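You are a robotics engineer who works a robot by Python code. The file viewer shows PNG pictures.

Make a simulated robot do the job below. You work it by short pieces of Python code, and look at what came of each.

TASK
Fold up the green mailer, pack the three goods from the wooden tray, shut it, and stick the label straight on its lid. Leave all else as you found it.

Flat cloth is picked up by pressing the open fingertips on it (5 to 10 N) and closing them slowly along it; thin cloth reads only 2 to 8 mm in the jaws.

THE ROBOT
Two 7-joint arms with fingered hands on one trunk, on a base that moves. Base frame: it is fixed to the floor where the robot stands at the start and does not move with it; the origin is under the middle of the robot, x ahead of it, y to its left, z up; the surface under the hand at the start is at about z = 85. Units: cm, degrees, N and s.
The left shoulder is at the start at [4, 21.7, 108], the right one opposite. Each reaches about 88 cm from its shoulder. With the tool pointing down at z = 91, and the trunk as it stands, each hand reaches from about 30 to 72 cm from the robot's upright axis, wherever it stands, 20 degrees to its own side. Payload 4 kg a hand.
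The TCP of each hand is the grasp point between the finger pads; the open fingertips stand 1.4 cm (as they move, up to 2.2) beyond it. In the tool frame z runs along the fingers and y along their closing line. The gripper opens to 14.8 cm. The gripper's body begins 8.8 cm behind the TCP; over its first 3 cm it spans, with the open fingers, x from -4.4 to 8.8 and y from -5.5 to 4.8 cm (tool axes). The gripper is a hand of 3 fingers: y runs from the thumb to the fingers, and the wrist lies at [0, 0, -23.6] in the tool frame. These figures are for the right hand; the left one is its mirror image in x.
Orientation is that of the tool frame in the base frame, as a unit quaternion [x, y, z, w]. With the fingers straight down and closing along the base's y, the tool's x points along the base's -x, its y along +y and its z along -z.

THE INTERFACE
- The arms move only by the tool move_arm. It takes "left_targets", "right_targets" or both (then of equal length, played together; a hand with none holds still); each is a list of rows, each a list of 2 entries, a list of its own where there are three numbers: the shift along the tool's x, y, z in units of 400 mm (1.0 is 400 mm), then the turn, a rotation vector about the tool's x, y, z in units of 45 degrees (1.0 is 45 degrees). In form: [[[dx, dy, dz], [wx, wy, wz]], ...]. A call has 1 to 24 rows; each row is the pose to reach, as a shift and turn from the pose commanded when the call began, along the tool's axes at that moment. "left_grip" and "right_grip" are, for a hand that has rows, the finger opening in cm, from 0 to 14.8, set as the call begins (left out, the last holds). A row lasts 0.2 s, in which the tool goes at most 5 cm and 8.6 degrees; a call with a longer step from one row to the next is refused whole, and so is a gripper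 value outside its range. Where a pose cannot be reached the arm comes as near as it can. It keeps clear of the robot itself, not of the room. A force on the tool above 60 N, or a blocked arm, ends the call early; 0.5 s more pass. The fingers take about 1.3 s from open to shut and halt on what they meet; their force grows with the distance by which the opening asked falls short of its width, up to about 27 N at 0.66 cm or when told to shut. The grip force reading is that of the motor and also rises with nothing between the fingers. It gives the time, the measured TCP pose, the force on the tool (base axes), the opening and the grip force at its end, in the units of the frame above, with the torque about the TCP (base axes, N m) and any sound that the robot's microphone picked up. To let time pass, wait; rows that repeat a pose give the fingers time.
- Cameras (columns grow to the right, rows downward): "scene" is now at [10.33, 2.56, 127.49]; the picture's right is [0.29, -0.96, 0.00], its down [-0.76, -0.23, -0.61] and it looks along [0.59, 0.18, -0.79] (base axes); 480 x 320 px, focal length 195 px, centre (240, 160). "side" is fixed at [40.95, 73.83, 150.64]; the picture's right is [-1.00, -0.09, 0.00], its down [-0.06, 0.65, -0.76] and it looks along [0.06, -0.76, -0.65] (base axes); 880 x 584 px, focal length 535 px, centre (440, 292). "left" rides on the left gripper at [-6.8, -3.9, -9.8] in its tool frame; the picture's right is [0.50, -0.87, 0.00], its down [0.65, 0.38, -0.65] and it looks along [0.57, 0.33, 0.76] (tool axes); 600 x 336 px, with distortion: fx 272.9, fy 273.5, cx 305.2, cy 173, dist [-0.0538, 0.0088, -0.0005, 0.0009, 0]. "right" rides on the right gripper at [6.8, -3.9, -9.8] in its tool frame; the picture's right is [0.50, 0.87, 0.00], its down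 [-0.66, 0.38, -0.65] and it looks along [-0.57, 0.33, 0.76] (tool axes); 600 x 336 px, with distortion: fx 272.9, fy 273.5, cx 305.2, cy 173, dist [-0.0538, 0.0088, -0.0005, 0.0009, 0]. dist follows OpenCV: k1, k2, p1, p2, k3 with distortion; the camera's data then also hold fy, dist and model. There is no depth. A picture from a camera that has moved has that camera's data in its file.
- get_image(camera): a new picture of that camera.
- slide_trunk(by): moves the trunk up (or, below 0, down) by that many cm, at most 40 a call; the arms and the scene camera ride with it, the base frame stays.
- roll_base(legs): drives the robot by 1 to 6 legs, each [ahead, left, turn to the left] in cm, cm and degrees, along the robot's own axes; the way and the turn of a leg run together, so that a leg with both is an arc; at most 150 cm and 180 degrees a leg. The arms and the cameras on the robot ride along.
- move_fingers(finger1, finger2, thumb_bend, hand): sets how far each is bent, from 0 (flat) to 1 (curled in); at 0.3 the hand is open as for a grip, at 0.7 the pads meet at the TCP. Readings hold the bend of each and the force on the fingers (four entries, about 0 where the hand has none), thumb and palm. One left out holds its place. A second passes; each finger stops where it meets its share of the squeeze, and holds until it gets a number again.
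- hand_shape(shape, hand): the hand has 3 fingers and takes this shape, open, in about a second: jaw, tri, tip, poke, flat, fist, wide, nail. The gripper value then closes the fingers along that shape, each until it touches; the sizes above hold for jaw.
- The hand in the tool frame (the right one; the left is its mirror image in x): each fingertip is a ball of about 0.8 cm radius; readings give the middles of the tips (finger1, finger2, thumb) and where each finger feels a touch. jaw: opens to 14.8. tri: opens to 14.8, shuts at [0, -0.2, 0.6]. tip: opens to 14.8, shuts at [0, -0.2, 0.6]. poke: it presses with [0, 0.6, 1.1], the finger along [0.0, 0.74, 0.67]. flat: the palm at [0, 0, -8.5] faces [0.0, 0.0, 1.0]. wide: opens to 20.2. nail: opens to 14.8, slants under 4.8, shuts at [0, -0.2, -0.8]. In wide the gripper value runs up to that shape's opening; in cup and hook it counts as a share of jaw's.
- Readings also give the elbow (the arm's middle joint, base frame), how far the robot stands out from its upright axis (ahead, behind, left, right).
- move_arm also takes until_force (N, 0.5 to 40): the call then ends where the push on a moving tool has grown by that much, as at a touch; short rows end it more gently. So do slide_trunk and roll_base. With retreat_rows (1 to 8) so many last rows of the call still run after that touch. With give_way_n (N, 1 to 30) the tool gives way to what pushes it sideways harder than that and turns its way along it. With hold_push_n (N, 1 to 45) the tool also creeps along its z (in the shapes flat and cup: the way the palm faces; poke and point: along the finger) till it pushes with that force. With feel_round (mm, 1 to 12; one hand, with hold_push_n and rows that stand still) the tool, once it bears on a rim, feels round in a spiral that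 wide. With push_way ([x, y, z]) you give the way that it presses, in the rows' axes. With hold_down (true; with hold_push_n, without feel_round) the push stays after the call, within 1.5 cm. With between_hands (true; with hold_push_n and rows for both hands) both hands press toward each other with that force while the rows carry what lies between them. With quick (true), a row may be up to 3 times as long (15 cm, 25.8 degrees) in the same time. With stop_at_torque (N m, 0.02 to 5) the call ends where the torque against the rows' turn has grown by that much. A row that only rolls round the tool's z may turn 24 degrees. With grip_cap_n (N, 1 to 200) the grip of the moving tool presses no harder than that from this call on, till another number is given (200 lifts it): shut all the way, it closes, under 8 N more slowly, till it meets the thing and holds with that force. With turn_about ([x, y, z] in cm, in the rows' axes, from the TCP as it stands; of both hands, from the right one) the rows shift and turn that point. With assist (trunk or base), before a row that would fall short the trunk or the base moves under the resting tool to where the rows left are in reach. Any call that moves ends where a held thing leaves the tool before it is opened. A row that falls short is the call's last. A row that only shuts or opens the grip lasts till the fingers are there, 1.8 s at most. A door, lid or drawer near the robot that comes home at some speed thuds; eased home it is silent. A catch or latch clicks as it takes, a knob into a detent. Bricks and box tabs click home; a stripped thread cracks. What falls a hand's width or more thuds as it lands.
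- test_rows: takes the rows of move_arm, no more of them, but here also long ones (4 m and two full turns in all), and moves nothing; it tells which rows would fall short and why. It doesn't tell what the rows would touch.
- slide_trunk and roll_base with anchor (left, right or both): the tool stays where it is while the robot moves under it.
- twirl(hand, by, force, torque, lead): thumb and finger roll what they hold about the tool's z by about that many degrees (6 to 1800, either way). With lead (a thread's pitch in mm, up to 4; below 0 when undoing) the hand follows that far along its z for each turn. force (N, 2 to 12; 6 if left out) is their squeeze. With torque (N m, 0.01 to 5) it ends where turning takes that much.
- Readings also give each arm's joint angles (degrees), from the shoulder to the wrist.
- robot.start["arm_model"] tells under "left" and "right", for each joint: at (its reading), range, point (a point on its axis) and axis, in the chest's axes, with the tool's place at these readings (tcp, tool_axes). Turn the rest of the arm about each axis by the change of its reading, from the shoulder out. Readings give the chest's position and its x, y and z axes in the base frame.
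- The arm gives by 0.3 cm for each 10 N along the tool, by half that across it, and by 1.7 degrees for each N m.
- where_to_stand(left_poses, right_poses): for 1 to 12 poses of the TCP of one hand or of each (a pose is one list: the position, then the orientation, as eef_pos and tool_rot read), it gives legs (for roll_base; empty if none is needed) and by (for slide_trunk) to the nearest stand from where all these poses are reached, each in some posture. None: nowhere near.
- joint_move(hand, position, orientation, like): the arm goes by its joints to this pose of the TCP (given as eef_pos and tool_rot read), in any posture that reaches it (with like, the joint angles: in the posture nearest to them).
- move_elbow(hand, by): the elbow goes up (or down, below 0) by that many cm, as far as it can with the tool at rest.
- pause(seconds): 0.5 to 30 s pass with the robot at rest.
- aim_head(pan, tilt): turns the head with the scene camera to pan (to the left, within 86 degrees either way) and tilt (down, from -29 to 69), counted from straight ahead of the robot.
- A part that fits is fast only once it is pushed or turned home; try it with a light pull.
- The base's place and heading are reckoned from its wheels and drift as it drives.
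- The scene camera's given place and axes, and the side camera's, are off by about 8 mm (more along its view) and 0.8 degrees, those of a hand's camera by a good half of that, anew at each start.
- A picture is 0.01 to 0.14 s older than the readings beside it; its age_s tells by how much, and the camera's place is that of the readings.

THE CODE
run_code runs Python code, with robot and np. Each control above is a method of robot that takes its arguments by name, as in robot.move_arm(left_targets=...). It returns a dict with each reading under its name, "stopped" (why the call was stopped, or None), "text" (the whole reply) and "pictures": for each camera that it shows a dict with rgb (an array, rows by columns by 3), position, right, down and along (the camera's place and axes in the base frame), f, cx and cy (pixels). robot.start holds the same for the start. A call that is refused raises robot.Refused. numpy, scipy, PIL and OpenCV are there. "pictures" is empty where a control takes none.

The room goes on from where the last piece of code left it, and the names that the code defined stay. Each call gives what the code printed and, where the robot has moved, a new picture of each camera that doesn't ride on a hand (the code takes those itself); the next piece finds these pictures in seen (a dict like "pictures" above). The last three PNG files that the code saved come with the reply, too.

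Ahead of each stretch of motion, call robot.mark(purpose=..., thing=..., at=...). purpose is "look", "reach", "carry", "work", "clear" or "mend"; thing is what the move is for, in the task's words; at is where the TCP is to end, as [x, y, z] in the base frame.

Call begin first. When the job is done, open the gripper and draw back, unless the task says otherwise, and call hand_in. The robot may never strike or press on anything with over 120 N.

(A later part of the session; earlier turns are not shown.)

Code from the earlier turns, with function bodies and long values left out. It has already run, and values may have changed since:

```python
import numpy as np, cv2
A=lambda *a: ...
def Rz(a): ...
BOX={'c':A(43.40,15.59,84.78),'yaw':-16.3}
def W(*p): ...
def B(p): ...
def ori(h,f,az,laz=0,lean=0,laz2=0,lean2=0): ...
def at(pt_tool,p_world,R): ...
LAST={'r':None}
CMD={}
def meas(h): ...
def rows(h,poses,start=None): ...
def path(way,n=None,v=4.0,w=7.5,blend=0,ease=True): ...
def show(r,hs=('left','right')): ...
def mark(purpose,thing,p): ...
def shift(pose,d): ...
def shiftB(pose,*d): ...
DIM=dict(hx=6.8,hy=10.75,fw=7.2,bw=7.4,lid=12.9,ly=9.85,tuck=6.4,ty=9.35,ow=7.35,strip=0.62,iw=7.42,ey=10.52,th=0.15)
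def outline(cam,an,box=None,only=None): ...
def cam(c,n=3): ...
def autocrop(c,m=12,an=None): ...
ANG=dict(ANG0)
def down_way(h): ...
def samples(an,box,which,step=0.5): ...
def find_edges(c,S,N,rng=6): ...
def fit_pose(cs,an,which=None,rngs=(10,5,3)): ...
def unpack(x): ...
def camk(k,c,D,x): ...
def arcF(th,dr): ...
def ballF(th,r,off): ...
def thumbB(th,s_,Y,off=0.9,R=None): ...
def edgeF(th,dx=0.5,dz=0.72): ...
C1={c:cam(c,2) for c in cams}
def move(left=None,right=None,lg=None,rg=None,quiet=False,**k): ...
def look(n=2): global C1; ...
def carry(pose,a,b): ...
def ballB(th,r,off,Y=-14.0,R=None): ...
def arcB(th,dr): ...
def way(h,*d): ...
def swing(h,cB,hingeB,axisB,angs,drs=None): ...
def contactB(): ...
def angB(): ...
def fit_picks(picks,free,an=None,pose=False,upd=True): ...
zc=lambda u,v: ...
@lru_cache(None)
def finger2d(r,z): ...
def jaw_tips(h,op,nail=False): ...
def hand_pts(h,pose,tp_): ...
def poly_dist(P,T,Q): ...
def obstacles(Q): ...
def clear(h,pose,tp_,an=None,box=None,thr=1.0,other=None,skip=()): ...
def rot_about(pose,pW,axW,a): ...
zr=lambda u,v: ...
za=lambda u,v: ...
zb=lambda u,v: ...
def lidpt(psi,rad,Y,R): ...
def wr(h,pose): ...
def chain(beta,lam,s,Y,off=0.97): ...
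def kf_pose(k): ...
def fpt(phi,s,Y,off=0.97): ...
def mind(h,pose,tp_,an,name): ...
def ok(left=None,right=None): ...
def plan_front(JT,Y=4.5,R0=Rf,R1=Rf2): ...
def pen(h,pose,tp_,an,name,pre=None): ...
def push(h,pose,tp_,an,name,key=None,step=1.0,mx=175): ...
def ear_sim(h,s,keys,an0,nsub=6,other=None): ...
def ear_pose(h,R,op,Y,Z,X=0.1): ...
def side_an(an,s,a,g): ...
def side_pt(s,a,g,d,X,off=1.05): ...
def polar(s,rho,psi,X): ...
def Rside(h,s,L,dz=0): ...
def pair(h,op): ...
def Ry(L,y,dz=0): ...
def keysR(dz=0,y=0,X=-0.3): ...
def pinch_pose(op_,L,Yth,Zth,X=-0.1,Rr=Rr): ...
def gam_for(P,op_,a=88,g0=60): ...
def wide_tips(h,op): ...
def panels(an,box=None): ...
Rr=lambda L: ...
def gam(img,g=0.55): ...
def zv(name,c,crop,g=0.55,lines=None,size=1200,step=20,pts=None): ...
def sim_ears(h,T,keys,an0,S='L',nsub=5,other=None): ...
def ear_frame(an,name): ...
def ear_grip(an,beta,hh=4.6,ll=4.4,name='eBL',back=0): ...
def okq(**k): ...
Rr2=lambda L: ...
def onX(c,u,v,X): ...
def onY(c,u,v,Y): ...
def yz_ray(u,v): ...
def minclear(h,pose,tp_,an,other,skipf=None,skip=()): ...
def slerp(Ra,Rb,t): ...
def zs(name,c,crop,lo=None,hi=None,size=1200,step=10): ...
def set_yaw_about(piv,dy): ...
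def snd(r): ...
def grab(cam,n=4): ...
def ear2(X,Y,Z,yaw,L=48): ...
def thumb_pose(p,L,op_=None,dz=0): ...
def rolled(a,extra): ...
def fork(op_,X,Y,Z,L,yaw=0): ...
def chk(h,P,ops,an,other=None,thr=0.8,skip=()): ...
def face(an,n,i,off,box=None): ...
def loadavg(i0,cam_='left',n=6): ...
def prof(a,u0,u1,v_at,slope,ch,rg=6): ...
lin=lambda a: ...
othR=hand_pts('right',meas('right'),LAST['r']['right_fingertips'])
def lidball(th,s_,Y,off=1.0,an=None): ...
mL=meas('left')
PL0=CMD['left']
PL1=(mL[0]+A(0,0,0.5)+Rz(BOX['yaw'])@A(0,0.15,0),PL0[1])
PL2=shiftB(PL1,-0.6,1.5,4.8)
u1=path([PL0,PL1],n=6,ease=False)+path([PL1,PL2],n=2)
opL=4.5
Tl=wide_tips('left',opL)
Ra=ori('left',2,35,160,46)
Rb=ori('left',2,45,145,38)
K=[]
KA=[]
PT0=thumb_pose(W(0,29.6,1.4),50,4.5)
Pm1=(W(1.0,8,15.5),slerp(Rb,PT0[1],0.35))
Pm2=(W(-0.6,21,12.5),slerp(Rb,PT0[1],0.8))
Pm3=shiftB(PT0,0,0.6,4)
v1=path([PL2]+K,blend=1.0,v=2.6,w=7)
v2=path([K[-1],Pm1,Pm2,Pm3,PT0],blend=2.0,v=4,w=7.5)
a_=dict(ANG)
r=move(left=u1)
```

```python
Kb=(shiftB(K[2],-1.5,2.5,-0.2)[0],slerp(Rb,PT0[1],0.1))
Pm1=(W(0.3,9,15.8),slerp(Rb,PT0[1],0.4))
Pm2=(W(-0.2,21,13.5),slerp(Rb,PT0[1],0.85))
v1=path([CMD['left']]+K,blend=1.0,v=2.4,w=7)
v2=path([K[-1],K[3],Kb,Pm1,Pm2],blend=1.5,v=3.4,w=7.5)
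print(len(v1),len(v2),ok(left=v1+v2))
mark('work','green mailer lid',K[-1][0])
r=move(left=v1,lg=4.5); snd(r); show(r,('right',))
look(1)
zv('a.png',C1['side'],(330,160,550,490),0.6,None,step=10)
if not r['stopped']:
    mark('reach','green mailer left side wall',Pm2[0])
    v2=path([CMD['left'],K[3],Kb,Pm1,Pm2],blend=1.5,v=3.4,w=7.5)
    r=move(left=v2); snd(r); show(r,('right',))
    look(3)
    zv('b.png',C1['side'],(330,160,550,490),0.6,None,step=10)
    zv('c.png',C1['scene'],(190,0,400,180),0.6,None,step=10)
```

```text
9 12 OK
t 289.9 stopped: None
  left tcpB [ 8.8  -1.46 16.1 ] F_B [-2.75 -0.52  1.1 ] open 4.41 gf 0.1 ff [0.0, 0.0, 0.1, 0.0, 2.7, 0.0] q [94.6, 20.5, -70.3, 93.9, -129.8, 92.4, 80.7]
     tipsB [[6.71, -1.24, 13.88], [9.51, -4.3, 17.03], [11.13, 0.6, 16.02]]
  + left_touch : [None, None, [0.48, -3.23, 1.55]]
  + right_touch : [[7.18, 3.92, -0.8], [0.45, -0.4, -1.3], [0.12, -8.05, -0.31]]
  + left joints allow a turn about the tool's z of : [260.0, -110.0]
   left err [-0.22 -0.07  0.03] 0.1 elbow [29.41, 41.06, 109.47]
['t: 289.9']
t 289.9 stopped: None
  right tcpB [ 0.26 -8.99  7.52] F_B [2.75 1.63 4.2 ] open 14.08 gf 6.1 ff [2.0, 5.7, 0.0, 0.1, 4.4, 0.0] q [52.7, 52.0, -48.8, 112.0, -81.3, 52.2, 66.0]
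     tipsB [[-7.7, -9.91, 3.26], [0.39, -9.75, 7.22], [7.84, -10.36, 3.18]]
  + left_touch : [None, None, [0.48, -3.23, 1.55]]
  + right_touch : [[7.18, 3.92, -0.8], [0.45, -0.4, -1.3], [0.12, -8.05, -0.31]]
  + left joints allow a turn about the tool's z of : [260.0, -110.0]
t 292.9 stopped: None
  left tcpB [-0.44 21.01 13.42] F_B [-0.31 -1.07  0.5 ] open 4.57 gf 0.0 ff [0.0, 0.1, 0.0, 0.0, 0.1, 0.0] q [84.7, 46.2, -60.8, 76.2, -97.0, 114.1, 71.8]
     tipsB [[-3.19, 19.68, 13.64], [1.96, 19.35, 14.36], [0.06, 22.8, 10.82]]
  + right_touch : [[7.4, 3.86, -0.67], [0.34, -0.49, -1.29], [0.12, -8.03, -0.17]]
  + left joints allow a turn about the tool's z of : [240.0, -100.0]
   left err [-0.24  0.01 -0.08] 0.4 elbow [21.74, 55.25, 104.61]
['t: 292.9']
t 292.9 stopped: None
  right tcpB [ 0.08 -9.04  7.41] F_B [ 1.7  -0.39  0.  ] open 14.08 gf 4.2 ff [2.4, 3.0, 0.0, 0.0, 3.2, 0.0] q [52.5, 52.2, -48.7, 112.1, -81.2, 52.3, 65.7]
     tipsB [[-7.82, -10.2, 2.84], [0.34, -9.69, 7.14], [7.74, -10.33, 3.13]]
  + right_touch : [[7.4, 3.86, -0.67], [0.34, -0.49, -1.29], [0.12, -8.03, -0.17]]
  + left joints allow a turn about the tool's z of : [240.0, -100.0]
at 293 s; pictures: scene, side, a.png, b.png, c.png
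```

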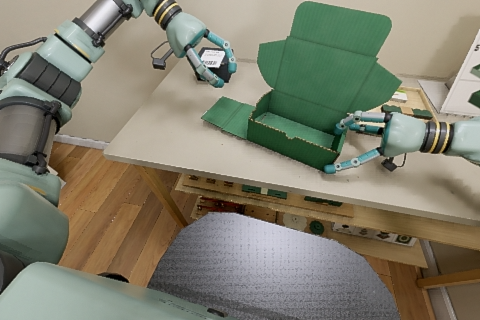

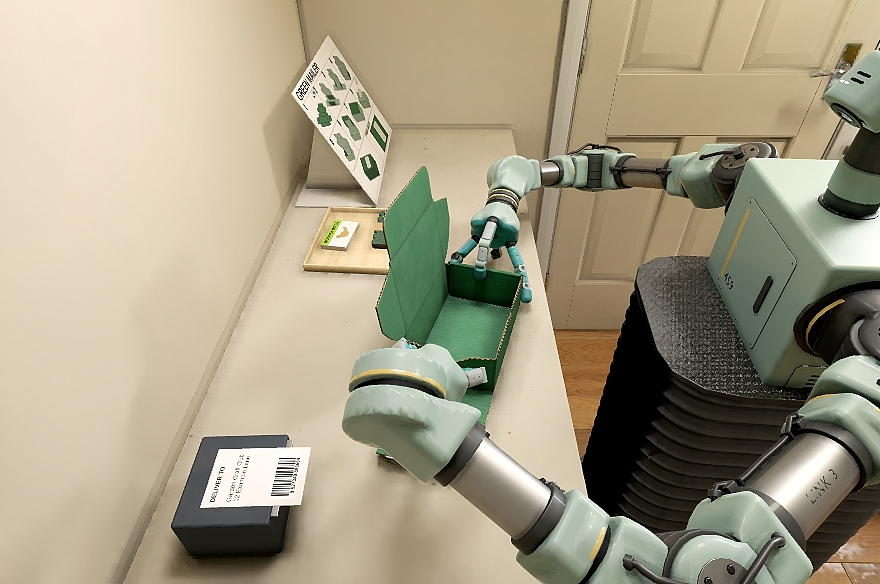

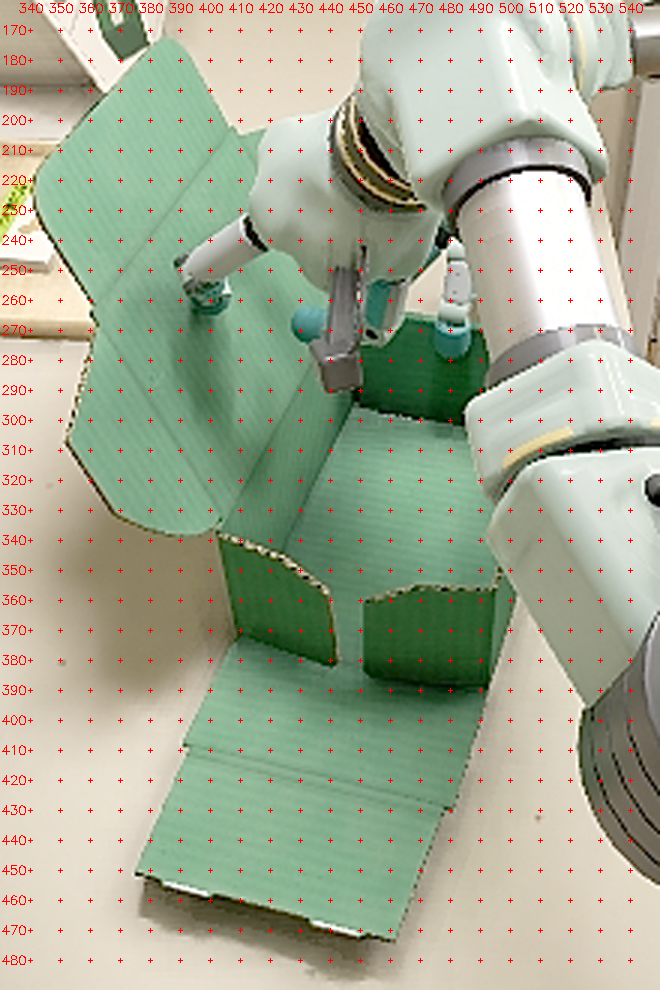

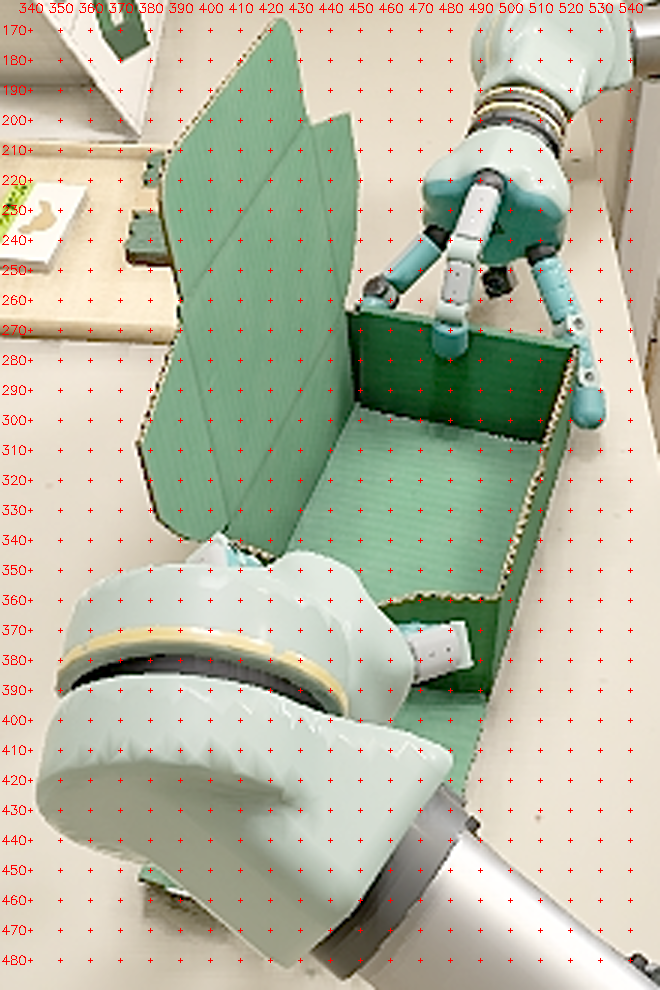

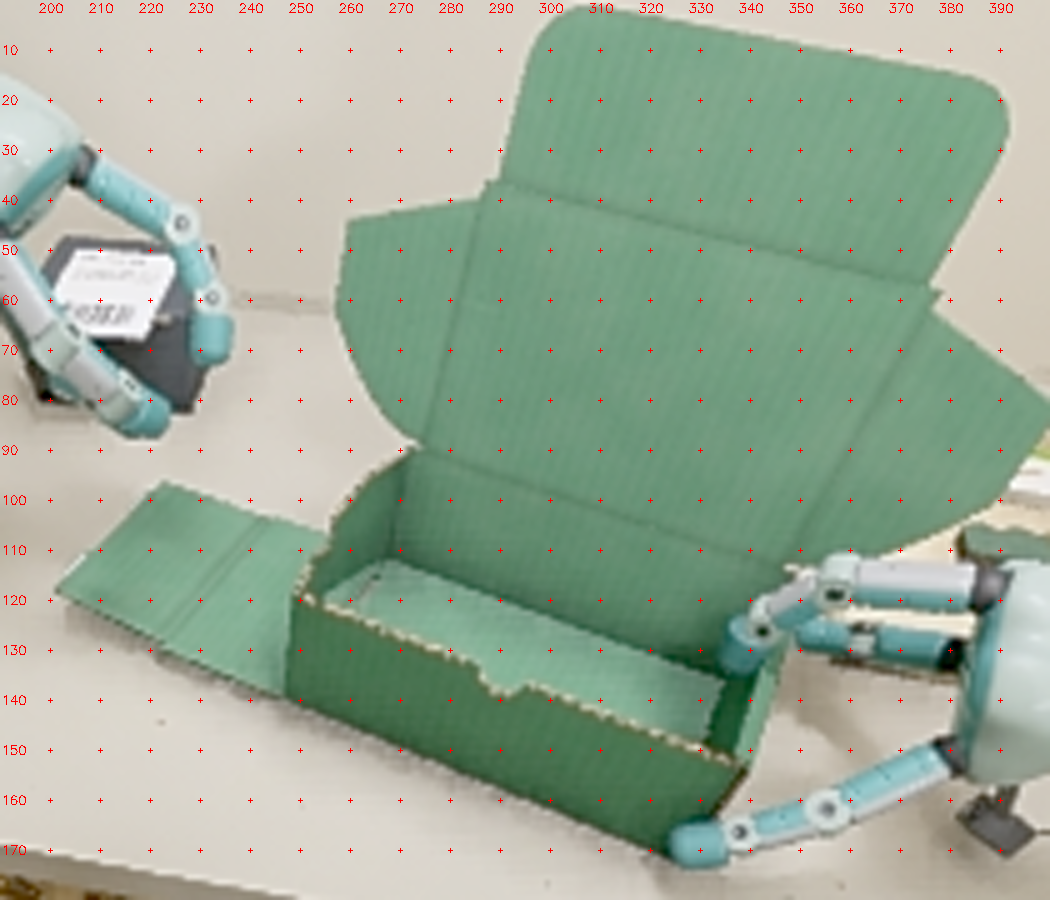

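```python
picks=[('side','iL',2,(376.5,453)),('side','lid',1,(390,268)),('side','dL',5,(376,307)),('side','dR',5,(446.5,198)),('side','F',1,(497.5,359)),('side','F',0,(492.5,393)),('side','iR',2,(449.5,296)),
('scene','iL',3,(201,118.5)),('scene','iL',2,(222.5,96.5)),('scene','F',0,(247,140)),('scene','F',1,(248.5,119)),('scene','lid',1,(287,36)),('scene','lid',2,(378,58)),('scene','dL',5,(259,44)),('scene','oL',3,(220,129.5))]
ANG.update(lid=-8,roll=3)
fit_picks(picks,['roll','lid','F'],pose=True)
print(B(panels(ANG)['iL'][0]))
zv('a.png',C1['side'],(330,160,550,490),0.6,outline(C1['side'],ANG),step=10)
zv('b.png',C1['scene'],(190,0,400,180),0.6,outline(C1['scene'],ANG),step=10)
zv('c.png',C1['left'],(0,0,600,336),0.6,outline(C1['left'],ANG))
```

```text
{'roll': np.float64(2.5), 'lid': np.float64(-11.9), 'F': np.float64(89.3)} {'c': array([41.48,  9.15, 85.  ]), 'yaw': np.float64(-12.011473197018601)} [-0.1  0.1 -1.7 -5.1  0.9 -0.1  0.4 -1.6 -0.6  0.8  0.5 -1.  -0.   0.6 -0.2  0.1  0.   0.3 -0.2 -0.8 -0.4  1.  -0.5  0.4 -1.  -0.1 -0.1 -0.5  3.   0.3]
[[-6.1  18.68  1.52]
 [ 6.1  18.68  1.52]
 [ 6.1  26.09  1.84]
 [-6.1  26.09  1.84]]
at 293 s; pictures: a.png, b.png, c.png
```

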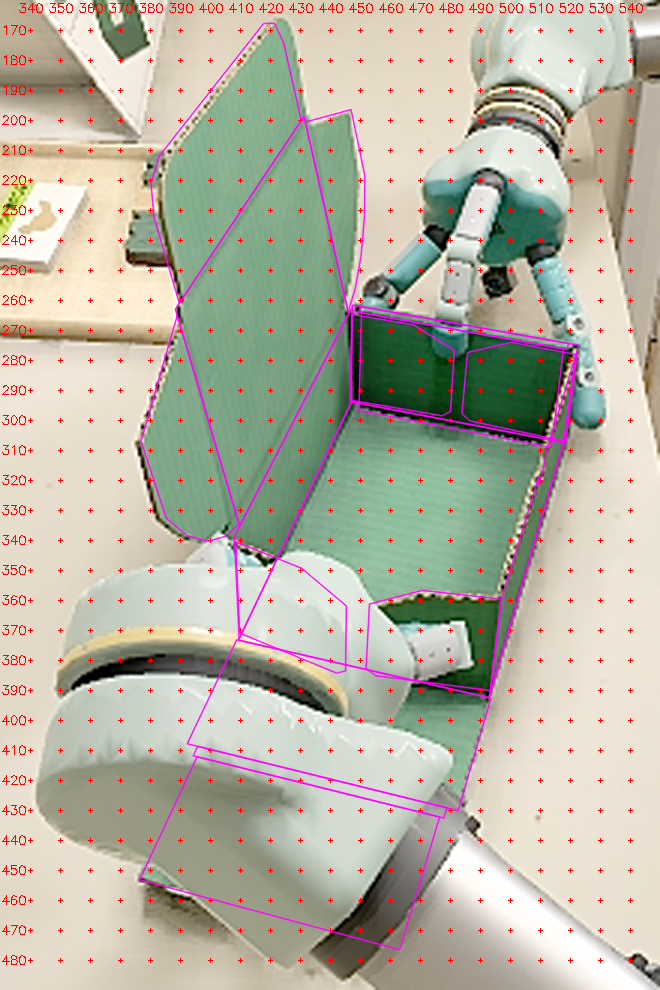

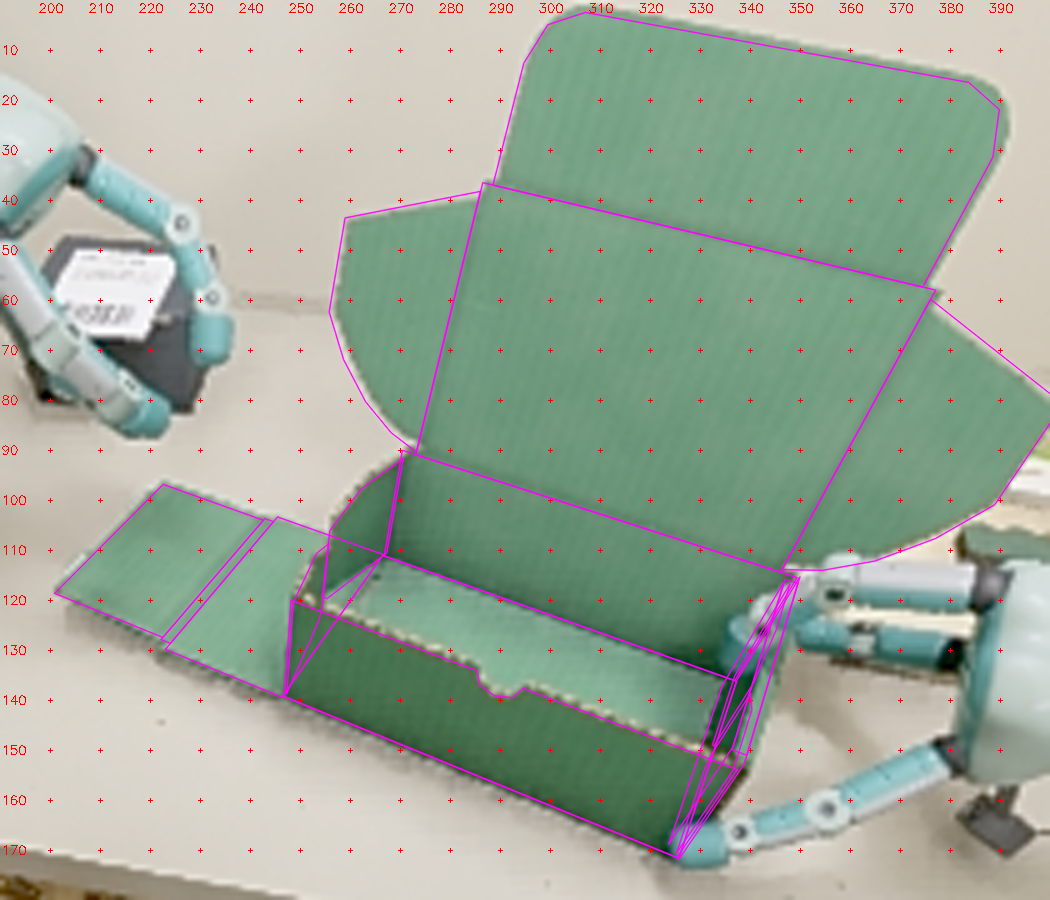

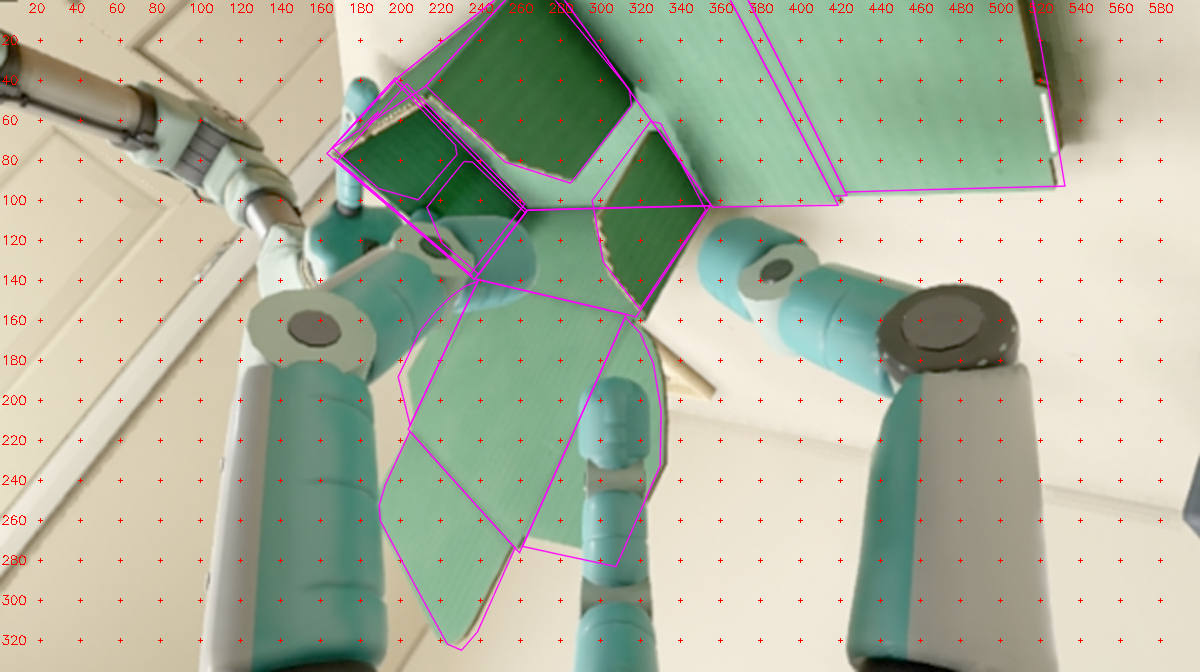

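```python
h='left'; s=1
axX=Rz(BOX['yaw'])@A(1,0,0)
PRt=shift(rot_about(CMD['right'],W(0,-11,0),axX,2.5),A(0,0,-0.15))
PT0=thumb_pose(W(0,28.9,1.35),50,4.5); Pm3=shiftB(PT0,0,0.6,4.5)
wl=path([CMD['left'],Pm3,PT0],blend=2.0,v=3.2,w=7)
wr_=path([CMD['right'],PRt],n=len(wl)-1,ease=False)+[PRt]
a_=dict(ANG); a_['roll']=5
chk('left',wl,[4.5]*len(wl),a_,None,thr=1.2)
print(ok(left=wl,right=wr_))
mark('reach','green mailer left side wall',PT0[0])
r=move(left=wl,right=wr_); snd(r)
look(2)
zv('a.png',C1['scene'],(150,0,400,180),0.6,outline(C1['scene'],a_),step=10)
zv('c.png',C1['left'],(0,0,600,336),0.6,outline(C1['left'],a_))
```

```text
0 [-1.1 22.4 12.5] 4.5 wr 56.4 
1 [-0.6 24.9 10.7] 4.5 wr 58.7 
2 [-0.1 27.3  8.8] 4.5 wr 61.0 
3 [-0.  27.6  5.8] 4.5 wr 61.4 
4 [ 0.  27.4  4.1] 4.5 wr 61.3 f2_dist/table 0.3 f1_tip/iL 0.4 f0_tip/iL 0.4 f2_tip/table 0.5 f2_mid/table 0.6 f1_dist/iL 0.8 f0_dist/iL 0.8
OK
t 295.2 stopped: None
  left tcpB [ 0.2  27.62  4.22] F_B [ 0.27 -1.27  0.8 ] open 4.57 gf 0.1 ff [0.0, 0.1, 0.0, 0.0, 0.0, 0.1] q [80.6, 43.1, -69.5, 51.1, -95.9, 122.1, 48.6]
     tipsB [[-2.4, 26.19, 4.95], [2.81, 26.18, 4.98], [0.24, 29.14, 1.42]]
  right tcpB [ 0.01 -9.39  7.4 ] F_B [ 0.73 -0.56  3.6 ] open 14.09 gf 4.4 ff [2.3, 3.2, 0.0, 0.0, 3.2, 0.0] q [49.8, 52.3, -46.8, 111.9, -78.5, 50.9, 62.6]
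     tipsB [[-7.87, -10.57, 2.8], [0.29, -10.03, 7.1], [7.71, -10.31, 3.1]]
  + right_touch : [[7.39, 3.9, -0.72], [0.27, -0.48, -1.13], [0.08, -8.05, -0.31]]
  + left joints allow a turn about the tool's z of : [220.0, -120.0]
  + right joints allow a turn about the tool's z of : [200.0, -230.0]
   left err [0.2  0.22 0.15] 0.3 elbow [22.83, 53.46, 102.55]
   right err [0.09 0.12 0.09] 0.4 elbow [13.91, -40.03, 91.93]
['t: 295.2']
at 295 s; pictures: scene, side, a.png, c.png
```

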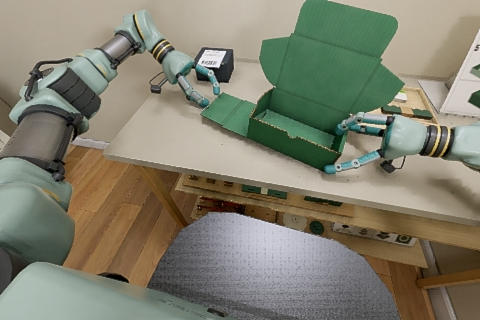

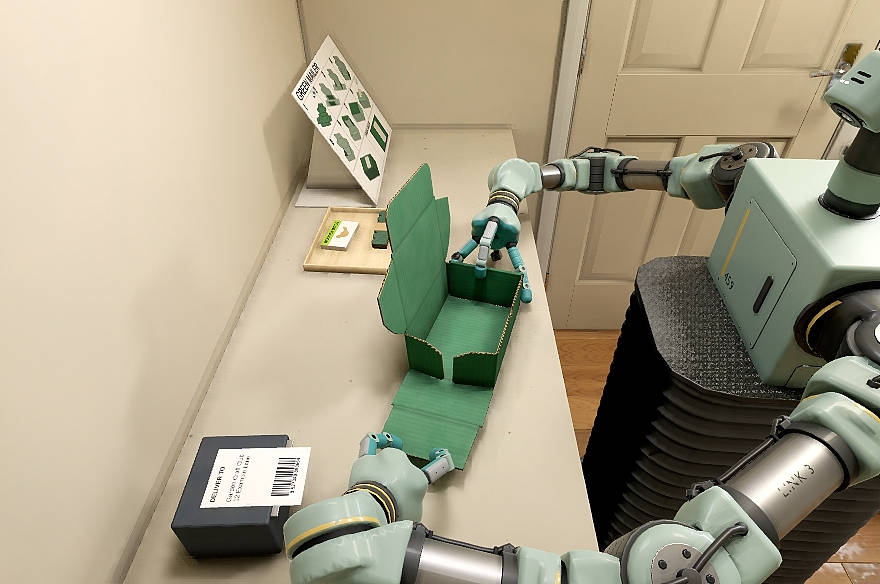

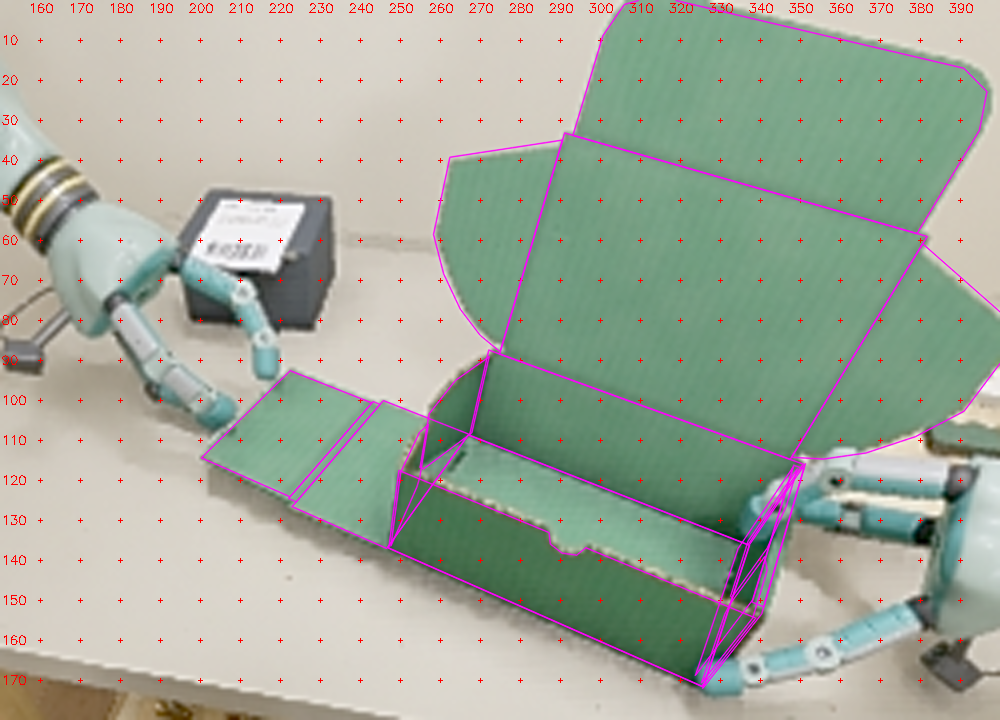

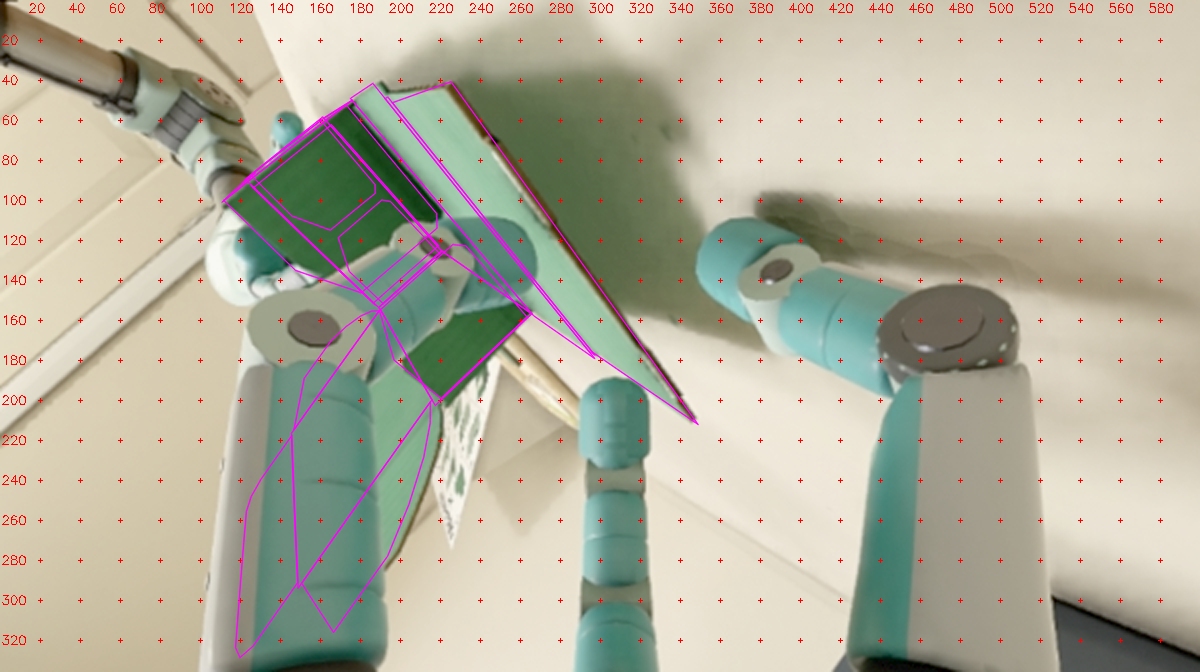

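```python
ANG['roll']=5
A0=dict(ANG); A0['roll']=0
PT1=thumb_pose(W(0,24.0,2.15),50,4.5)
opF=6.0; TF=wide_tips('right',opF); midF=(TF[0]+TF[2])/2
RF2=ori('right',1,90,270,13)
def floor_pose(Z,X=0.0,Y=-5.6): return at(midF,W(X,Y,Z),RF2)
PFl=floor_pose(1.1)
print('floor',B(PFl[0]),B(PFl[0]+np.array(TF)@RF2.T).round(2).tolist(),wr('right',PFl),clear('right',PFl,TF,A0,thr=1.5))
for g in (90,110,125,140,155):
    print(g,clear('right',PFl,TF,side_an(A0,1,90,g),thr=1.5,skip=('base','table')))
Q0=CMD['right']; Q1=shiftB(Q0,0,-4.6,0.8)
Q2=(W(0,-13.5,12.5),slerp(Q0[1],RF2,0.45)); Q3=(W(0,-5.5,11.5),slerp(Q0[1],RF2,0.92)); Q4=floor_pose(6)
q1=path([Q0,Q1],n=3)
q2=path([Q1,Q2,Q3,Q4,floor_pose(1.8)],blend=2,v=3.2,w=7.5)
chk('right',q1,[17.5,18.3,18.3],ANG,thr=1.0)
chk('right',q2,[max(opF,18.3-2.2*(i+1)) for i in range(len(q2))],A0,thr=1.0)
```

```text
floor [-0.   -3.88  2.11] [[-3.29, -5.6, 1.1], [-0.0, -0.05, 2.38], [3.29, -5.6, 1.1]] 47.370944195251035 f0_tip/base -0.1 f2_tip/base -0.1 f0_tip/table 0.2 f2_tip/table 0.2 f0_dist/base 0.3 f2_dist/base 0.3 f2_mid/Bk 0.5 f0_mid/F 0.5 f0_dist/table 0.6 f2_dist/table 0.6 f2_prox/Bk 1.0 f0_prox/F 1.0 f2_prox/lid 1.1 f1_tip/base 1.2 f2_prox/iR 1.2 f0_prox/iR 1.2 f2_mid/iR 1.3 f0_mid/iR 1.3 f0_prox/sR 1.3 f2_prox/sR 1.3 f2_dist/Bk 1.3 f0_dist/F 1.3 f2_mid/lid 1.4
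90 f2_mid/Bk 0.5 f0_mid/F 0.5 f1_mid/iL 0.8 f2_prox/Bk 1.0 f0_prox/F 1.0 f2_prox/lid 1.1 f2_prox/iR 1.2 f0_prox/iR 1.2 f2_mid/iR 1.3 f0_mid/iR 1.3 f0_prox/sR 1.3 f2_prox/sR 1.3 f2_dist/Bk 1.3 f0_dist/F 1.3 f2_mid/lid 1.4
110 f2_mid/Bk 0.5 f0_mid/F 0.5 f2_prox/Bk 1.0 f0_prox/F 1.0 f2_prox/lid 1.1 f2_prox/iR 1.2 f0_prox/iR 1.2 f2_mid/iR 1.3 f0_mid/iR 1.3 f0_prox/sR 1.3 f2_prox/sR 1.3 f1_mid/iL 1.3 f2_dist/Bk 1.3 f0_dist/F 1.3 f2_mid/lid 1.4
125 f2_mid/Bk 0.5 f0_mid/F 0.5 f2_prox/Bk 1.0 f0_prox/F 1.0 f2_prox/lid 1.1 f2_prox/iR 1.2 f0_prox/iR 1.2 f2_mid/iR 1.3 f0_mid/iR 1.3 f0_prox/sR 1.3 f2_prox/sR 1.3 f2_dist/Bk 1.3 f0_dist/F 1.3 f2_mid/lid 1.4
140 f2_mid/Bk 0.5 f0_mid/F 0.5 f2_prox/Bk 1.0 f0_prox/F 1.0 f2_prox/lid 1.1 f2_prox/iR 1.2 f0_prox/iR 1.2 f2_mid/iR 1.3 f0_mid/iR 1.3 f0_prox/sR 1.3 f2_prox/sR 1.3 f2_dist/Bk 1.3 f0_dist/F 1.3 f2_mid/lid 1.4
155 f2_mid/Bk 0.5 f0_mid/F 0.5 f2_prox/Bk 1.0 f0_prox/F 1.0 f2_prox/lid 1.1 f2_prox/iR 1.2 f0_prox/iR 1.2 f2_mid/iR 1.3 f0_mid/iR 1.3 f0_prox/sR 1.3 f2_prox/sR 1.3 f2_dist/Bk 1.3 f0_dist/F 1.3 f2_mid/lid 1.4
0 [ -0.1 -11.    7.6] 17.5 wr 42.3 cam/table -0.1
1 [ -0.1 -12.6   7.8] 18.3 wr 42.4 cam/table 0.2
2 [ -0.1 -14.1   8.1] 18.3 wr 42.5 cam/table 0.5
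0 [ -0.1 -14.    8.7] 16.1 wr 42.2 
1 [ -0.  -13.9   9.8] 13.9 wr 41.8 
2 [ -0.  -13.7  10.9] 11.7 wr 41.8 
3 [ -0.  -13.5  11.9] 9.5 wr 42.1 
4 [ -0.  -12.5  12.3] 7.3 wr 42.6 
5 [  0.  -10.6  12.1] 6.0 wr 43.3 
6 [-0.  -8.7 11.9] 6.0 wr 44.5 
7 [-0.  -6.8 11.7] 6.0 wr 46.0 
8 [ 0.  -5.  10.1] 6.0 wr 47.5 
9 [-0.  -4.1  7.3] 6.0 wr 47.8 
10 [ 0.  -3.9  4.4] 6.0 wr 47.6 f2_mid/lid 0.6 f2_mid/Bk 0.6 f0_mid/F 0.7
11 [-0.  -3.9  2.8] 6.0 wr 47.4 f2_mid/Bk 0.5 f0_mid/F 0.5 f0_tip/base 0.6 f2_tip/base 0.6 f2_mid/lid 0.9 f0_tip/table 0.9 f2_tip/table 0.9 f0_dist/base 1.0 f2_dist/base 1.0
at 295 s; pictures: none, as the robot has not moved
```

```python
PT1a=thumb_pose(W(0,26.3,1.7),50,4.5); PT1=thumb_pose(W(0,24.1,2.15),50,4.5)
wl=path([CMD['left'],PT1a,PT1],n=4)
chk('left',wl,[4.5]*len(wl),ANG,None,thr=0.8)
mark('reach','green mailer left side wall',PT1[0])
r=move(left=wl); snd(r)
opF=5.0; TF=wide_tips('right',opF); midF=(TF[0]+TF[2])/2
Q0=CMD['right']; Q1=(shiftB(Q0,0,-4.4,1.3)[0],slerp(Q0[1],RF2,0.08))
q1=path([Q0,Q1],n=4)
chk('right',q1,[17.5,18.3,18.3,18.3],ANG,thr=1.0)
look(1)
zv('c.png',C1['left'],(0,0,600,336),0.6,None)
```

```text
0 [ 0.1 26.7  4.3] 4.5 wr 61.1 f2_dist/table 0.5 f0_tip/iL 0.7 f2_tip/table 0.7 f1_tip/iL 0.7 f2_mid/table 0.8
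1 [ 0.  25.1  4.4] 4.5 wr 60.1 f2_dist/table 0.7
2 [ 0.  23.5  4.7] 4.5 wr 59.2 f2_tip/iL 0.4 f2_dist/iL 0.5
3 [ 0.  22.6  4.9] 4.5 wr 58.8 f2_tip/iL 0.1 f2_dist/iL 0.2 f2_mid/iL 0.5
t 296.6 stopped: None
  left tcpB [-0.22 22.42  4.77] F_B [-0.23 -0.36 -0.6 ] open 4.57 gf 0.0 ff [0.0, 0.1, 0.0, 0.1, 0.1, 0.1] q [77.0, 43.6, -64.2, 64.1, -93.5, 114.1, 63.7]
     tipsB [[-2.83, 21.0, 5.54], [2.38, 20.97, 5.51], [-0.21, 23.93, 1.96]]
  + right_touch : [[7.43, 3.91, -0.68], [0.13, -0.46, -1.18], [0.0, -7.99, -0.27]]
  + left joints allow a turn about the tool's z of : [230.0, -110.0]
   left err [-0.22 -0.18 -0.1 ] 0.6 elbow [22.1, 54.06, 100.57]
['t: 296.6']
0 [ -0.1 -10.3   7.5] 17.5 wr 42.2 cam/table 0.1 f2_tip/oR 0.6 f0_tip/oR 0.7 f2_tip/Bk 0.7 f2_dist/oR 0.7 f2_tip/eBR 0.8 f0_tip/F 0.8 f0_dist/oR 0.8 f0_tip/eFR 0.8 f2_dist/Bk 0.9 f0_dist/F 0.9 f2_dist/eBR 1.0 f0_dist/eFR 1.0
1 [ -0.1 -11.7   8. ] 18.3 wr 42.1 cam/table 0.9
2 [ -0.1 -13.1   8.4] 18.3 wr 42.1 
3 [ -0.1 -13.9   8.6] 18.3 wr 42.1
at 297 s; pictures: scene, side, c.png
```

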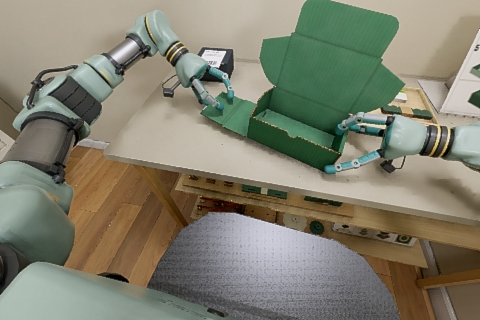

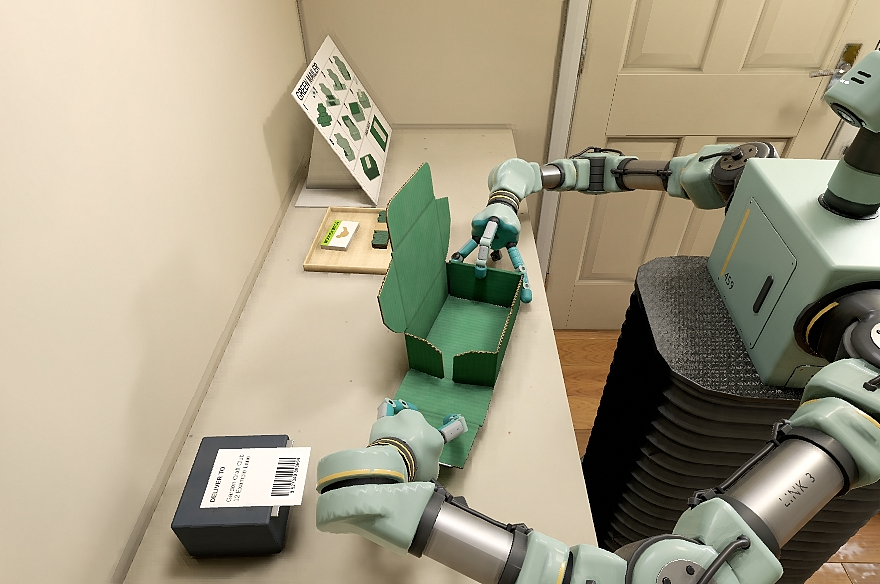

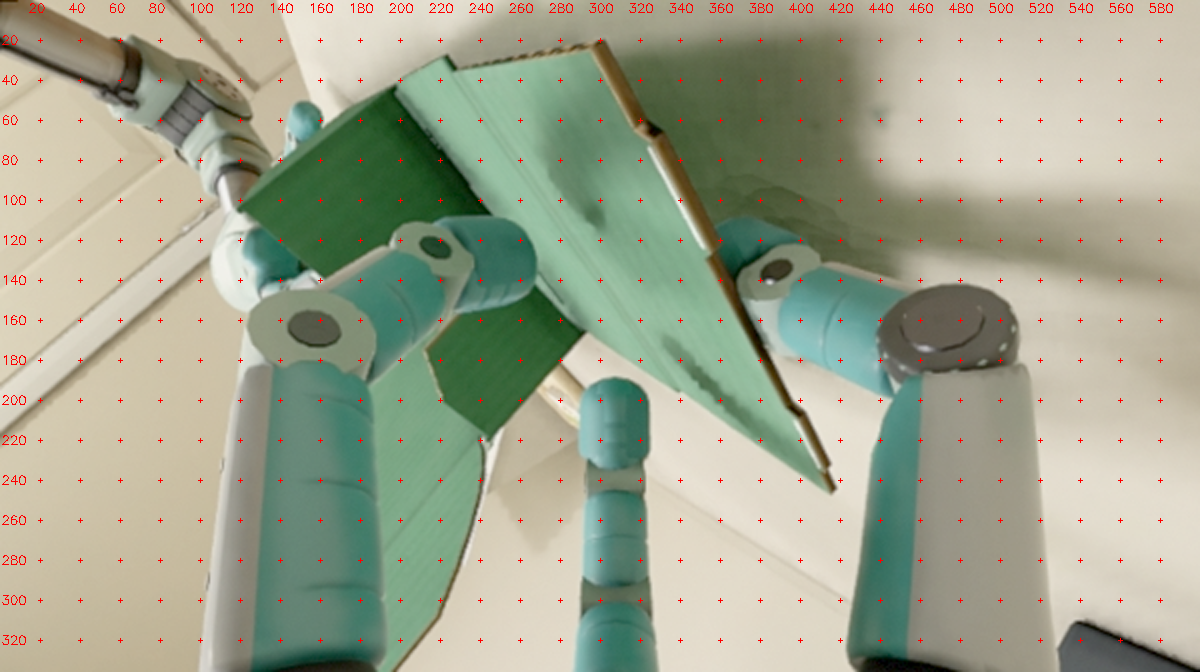

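```python
q1=[Q0,Q0]+path([Q0,Q1],n=4)
mark('clear','green mailer right wall',Q1[0])
r=move(right=q1,rg=18.3); snd(r)
look(2)
zv('a.png',C1['side'],(330,160,550,490),0.6,outline(C1['side'],A0),step=10)
zv('b.png',C1['scene'],(150,0,400,180),0.6,outline(C1['scene'],A0),step=10)
zv('c.png',C1['right'],(0,0,600,336),0.6,outline(C1['right'],A0))
```

```text
t 300.6 stopped: None
  right tcpB [ -0.15 -13.77   8.51] F_B [ 0.06  0.22 -0.4 ] open 18.37 gf 0.0 ff [0.0, 0.0, 0.0, 0.0, 0.0, 0.0] q [52.1, 58.6, -45.6, 112.5, -76.5, 57.3, 60.6]
     tipsB [[-8.8, -15.87, 4.08], [-0.18, -10.83, 17.95], [8.45, -16.17, 4.1]]
  + right joints allow a turn about the tool's z of : [120.0, -230.0]
   right err [-0.07  0.14 -0.1 ] 0.2 elbow [11.95, -42.51, 94.92]
['t: 300.6']
at 301 s; pictures: scene, side, a.png, b.png, c.png
```

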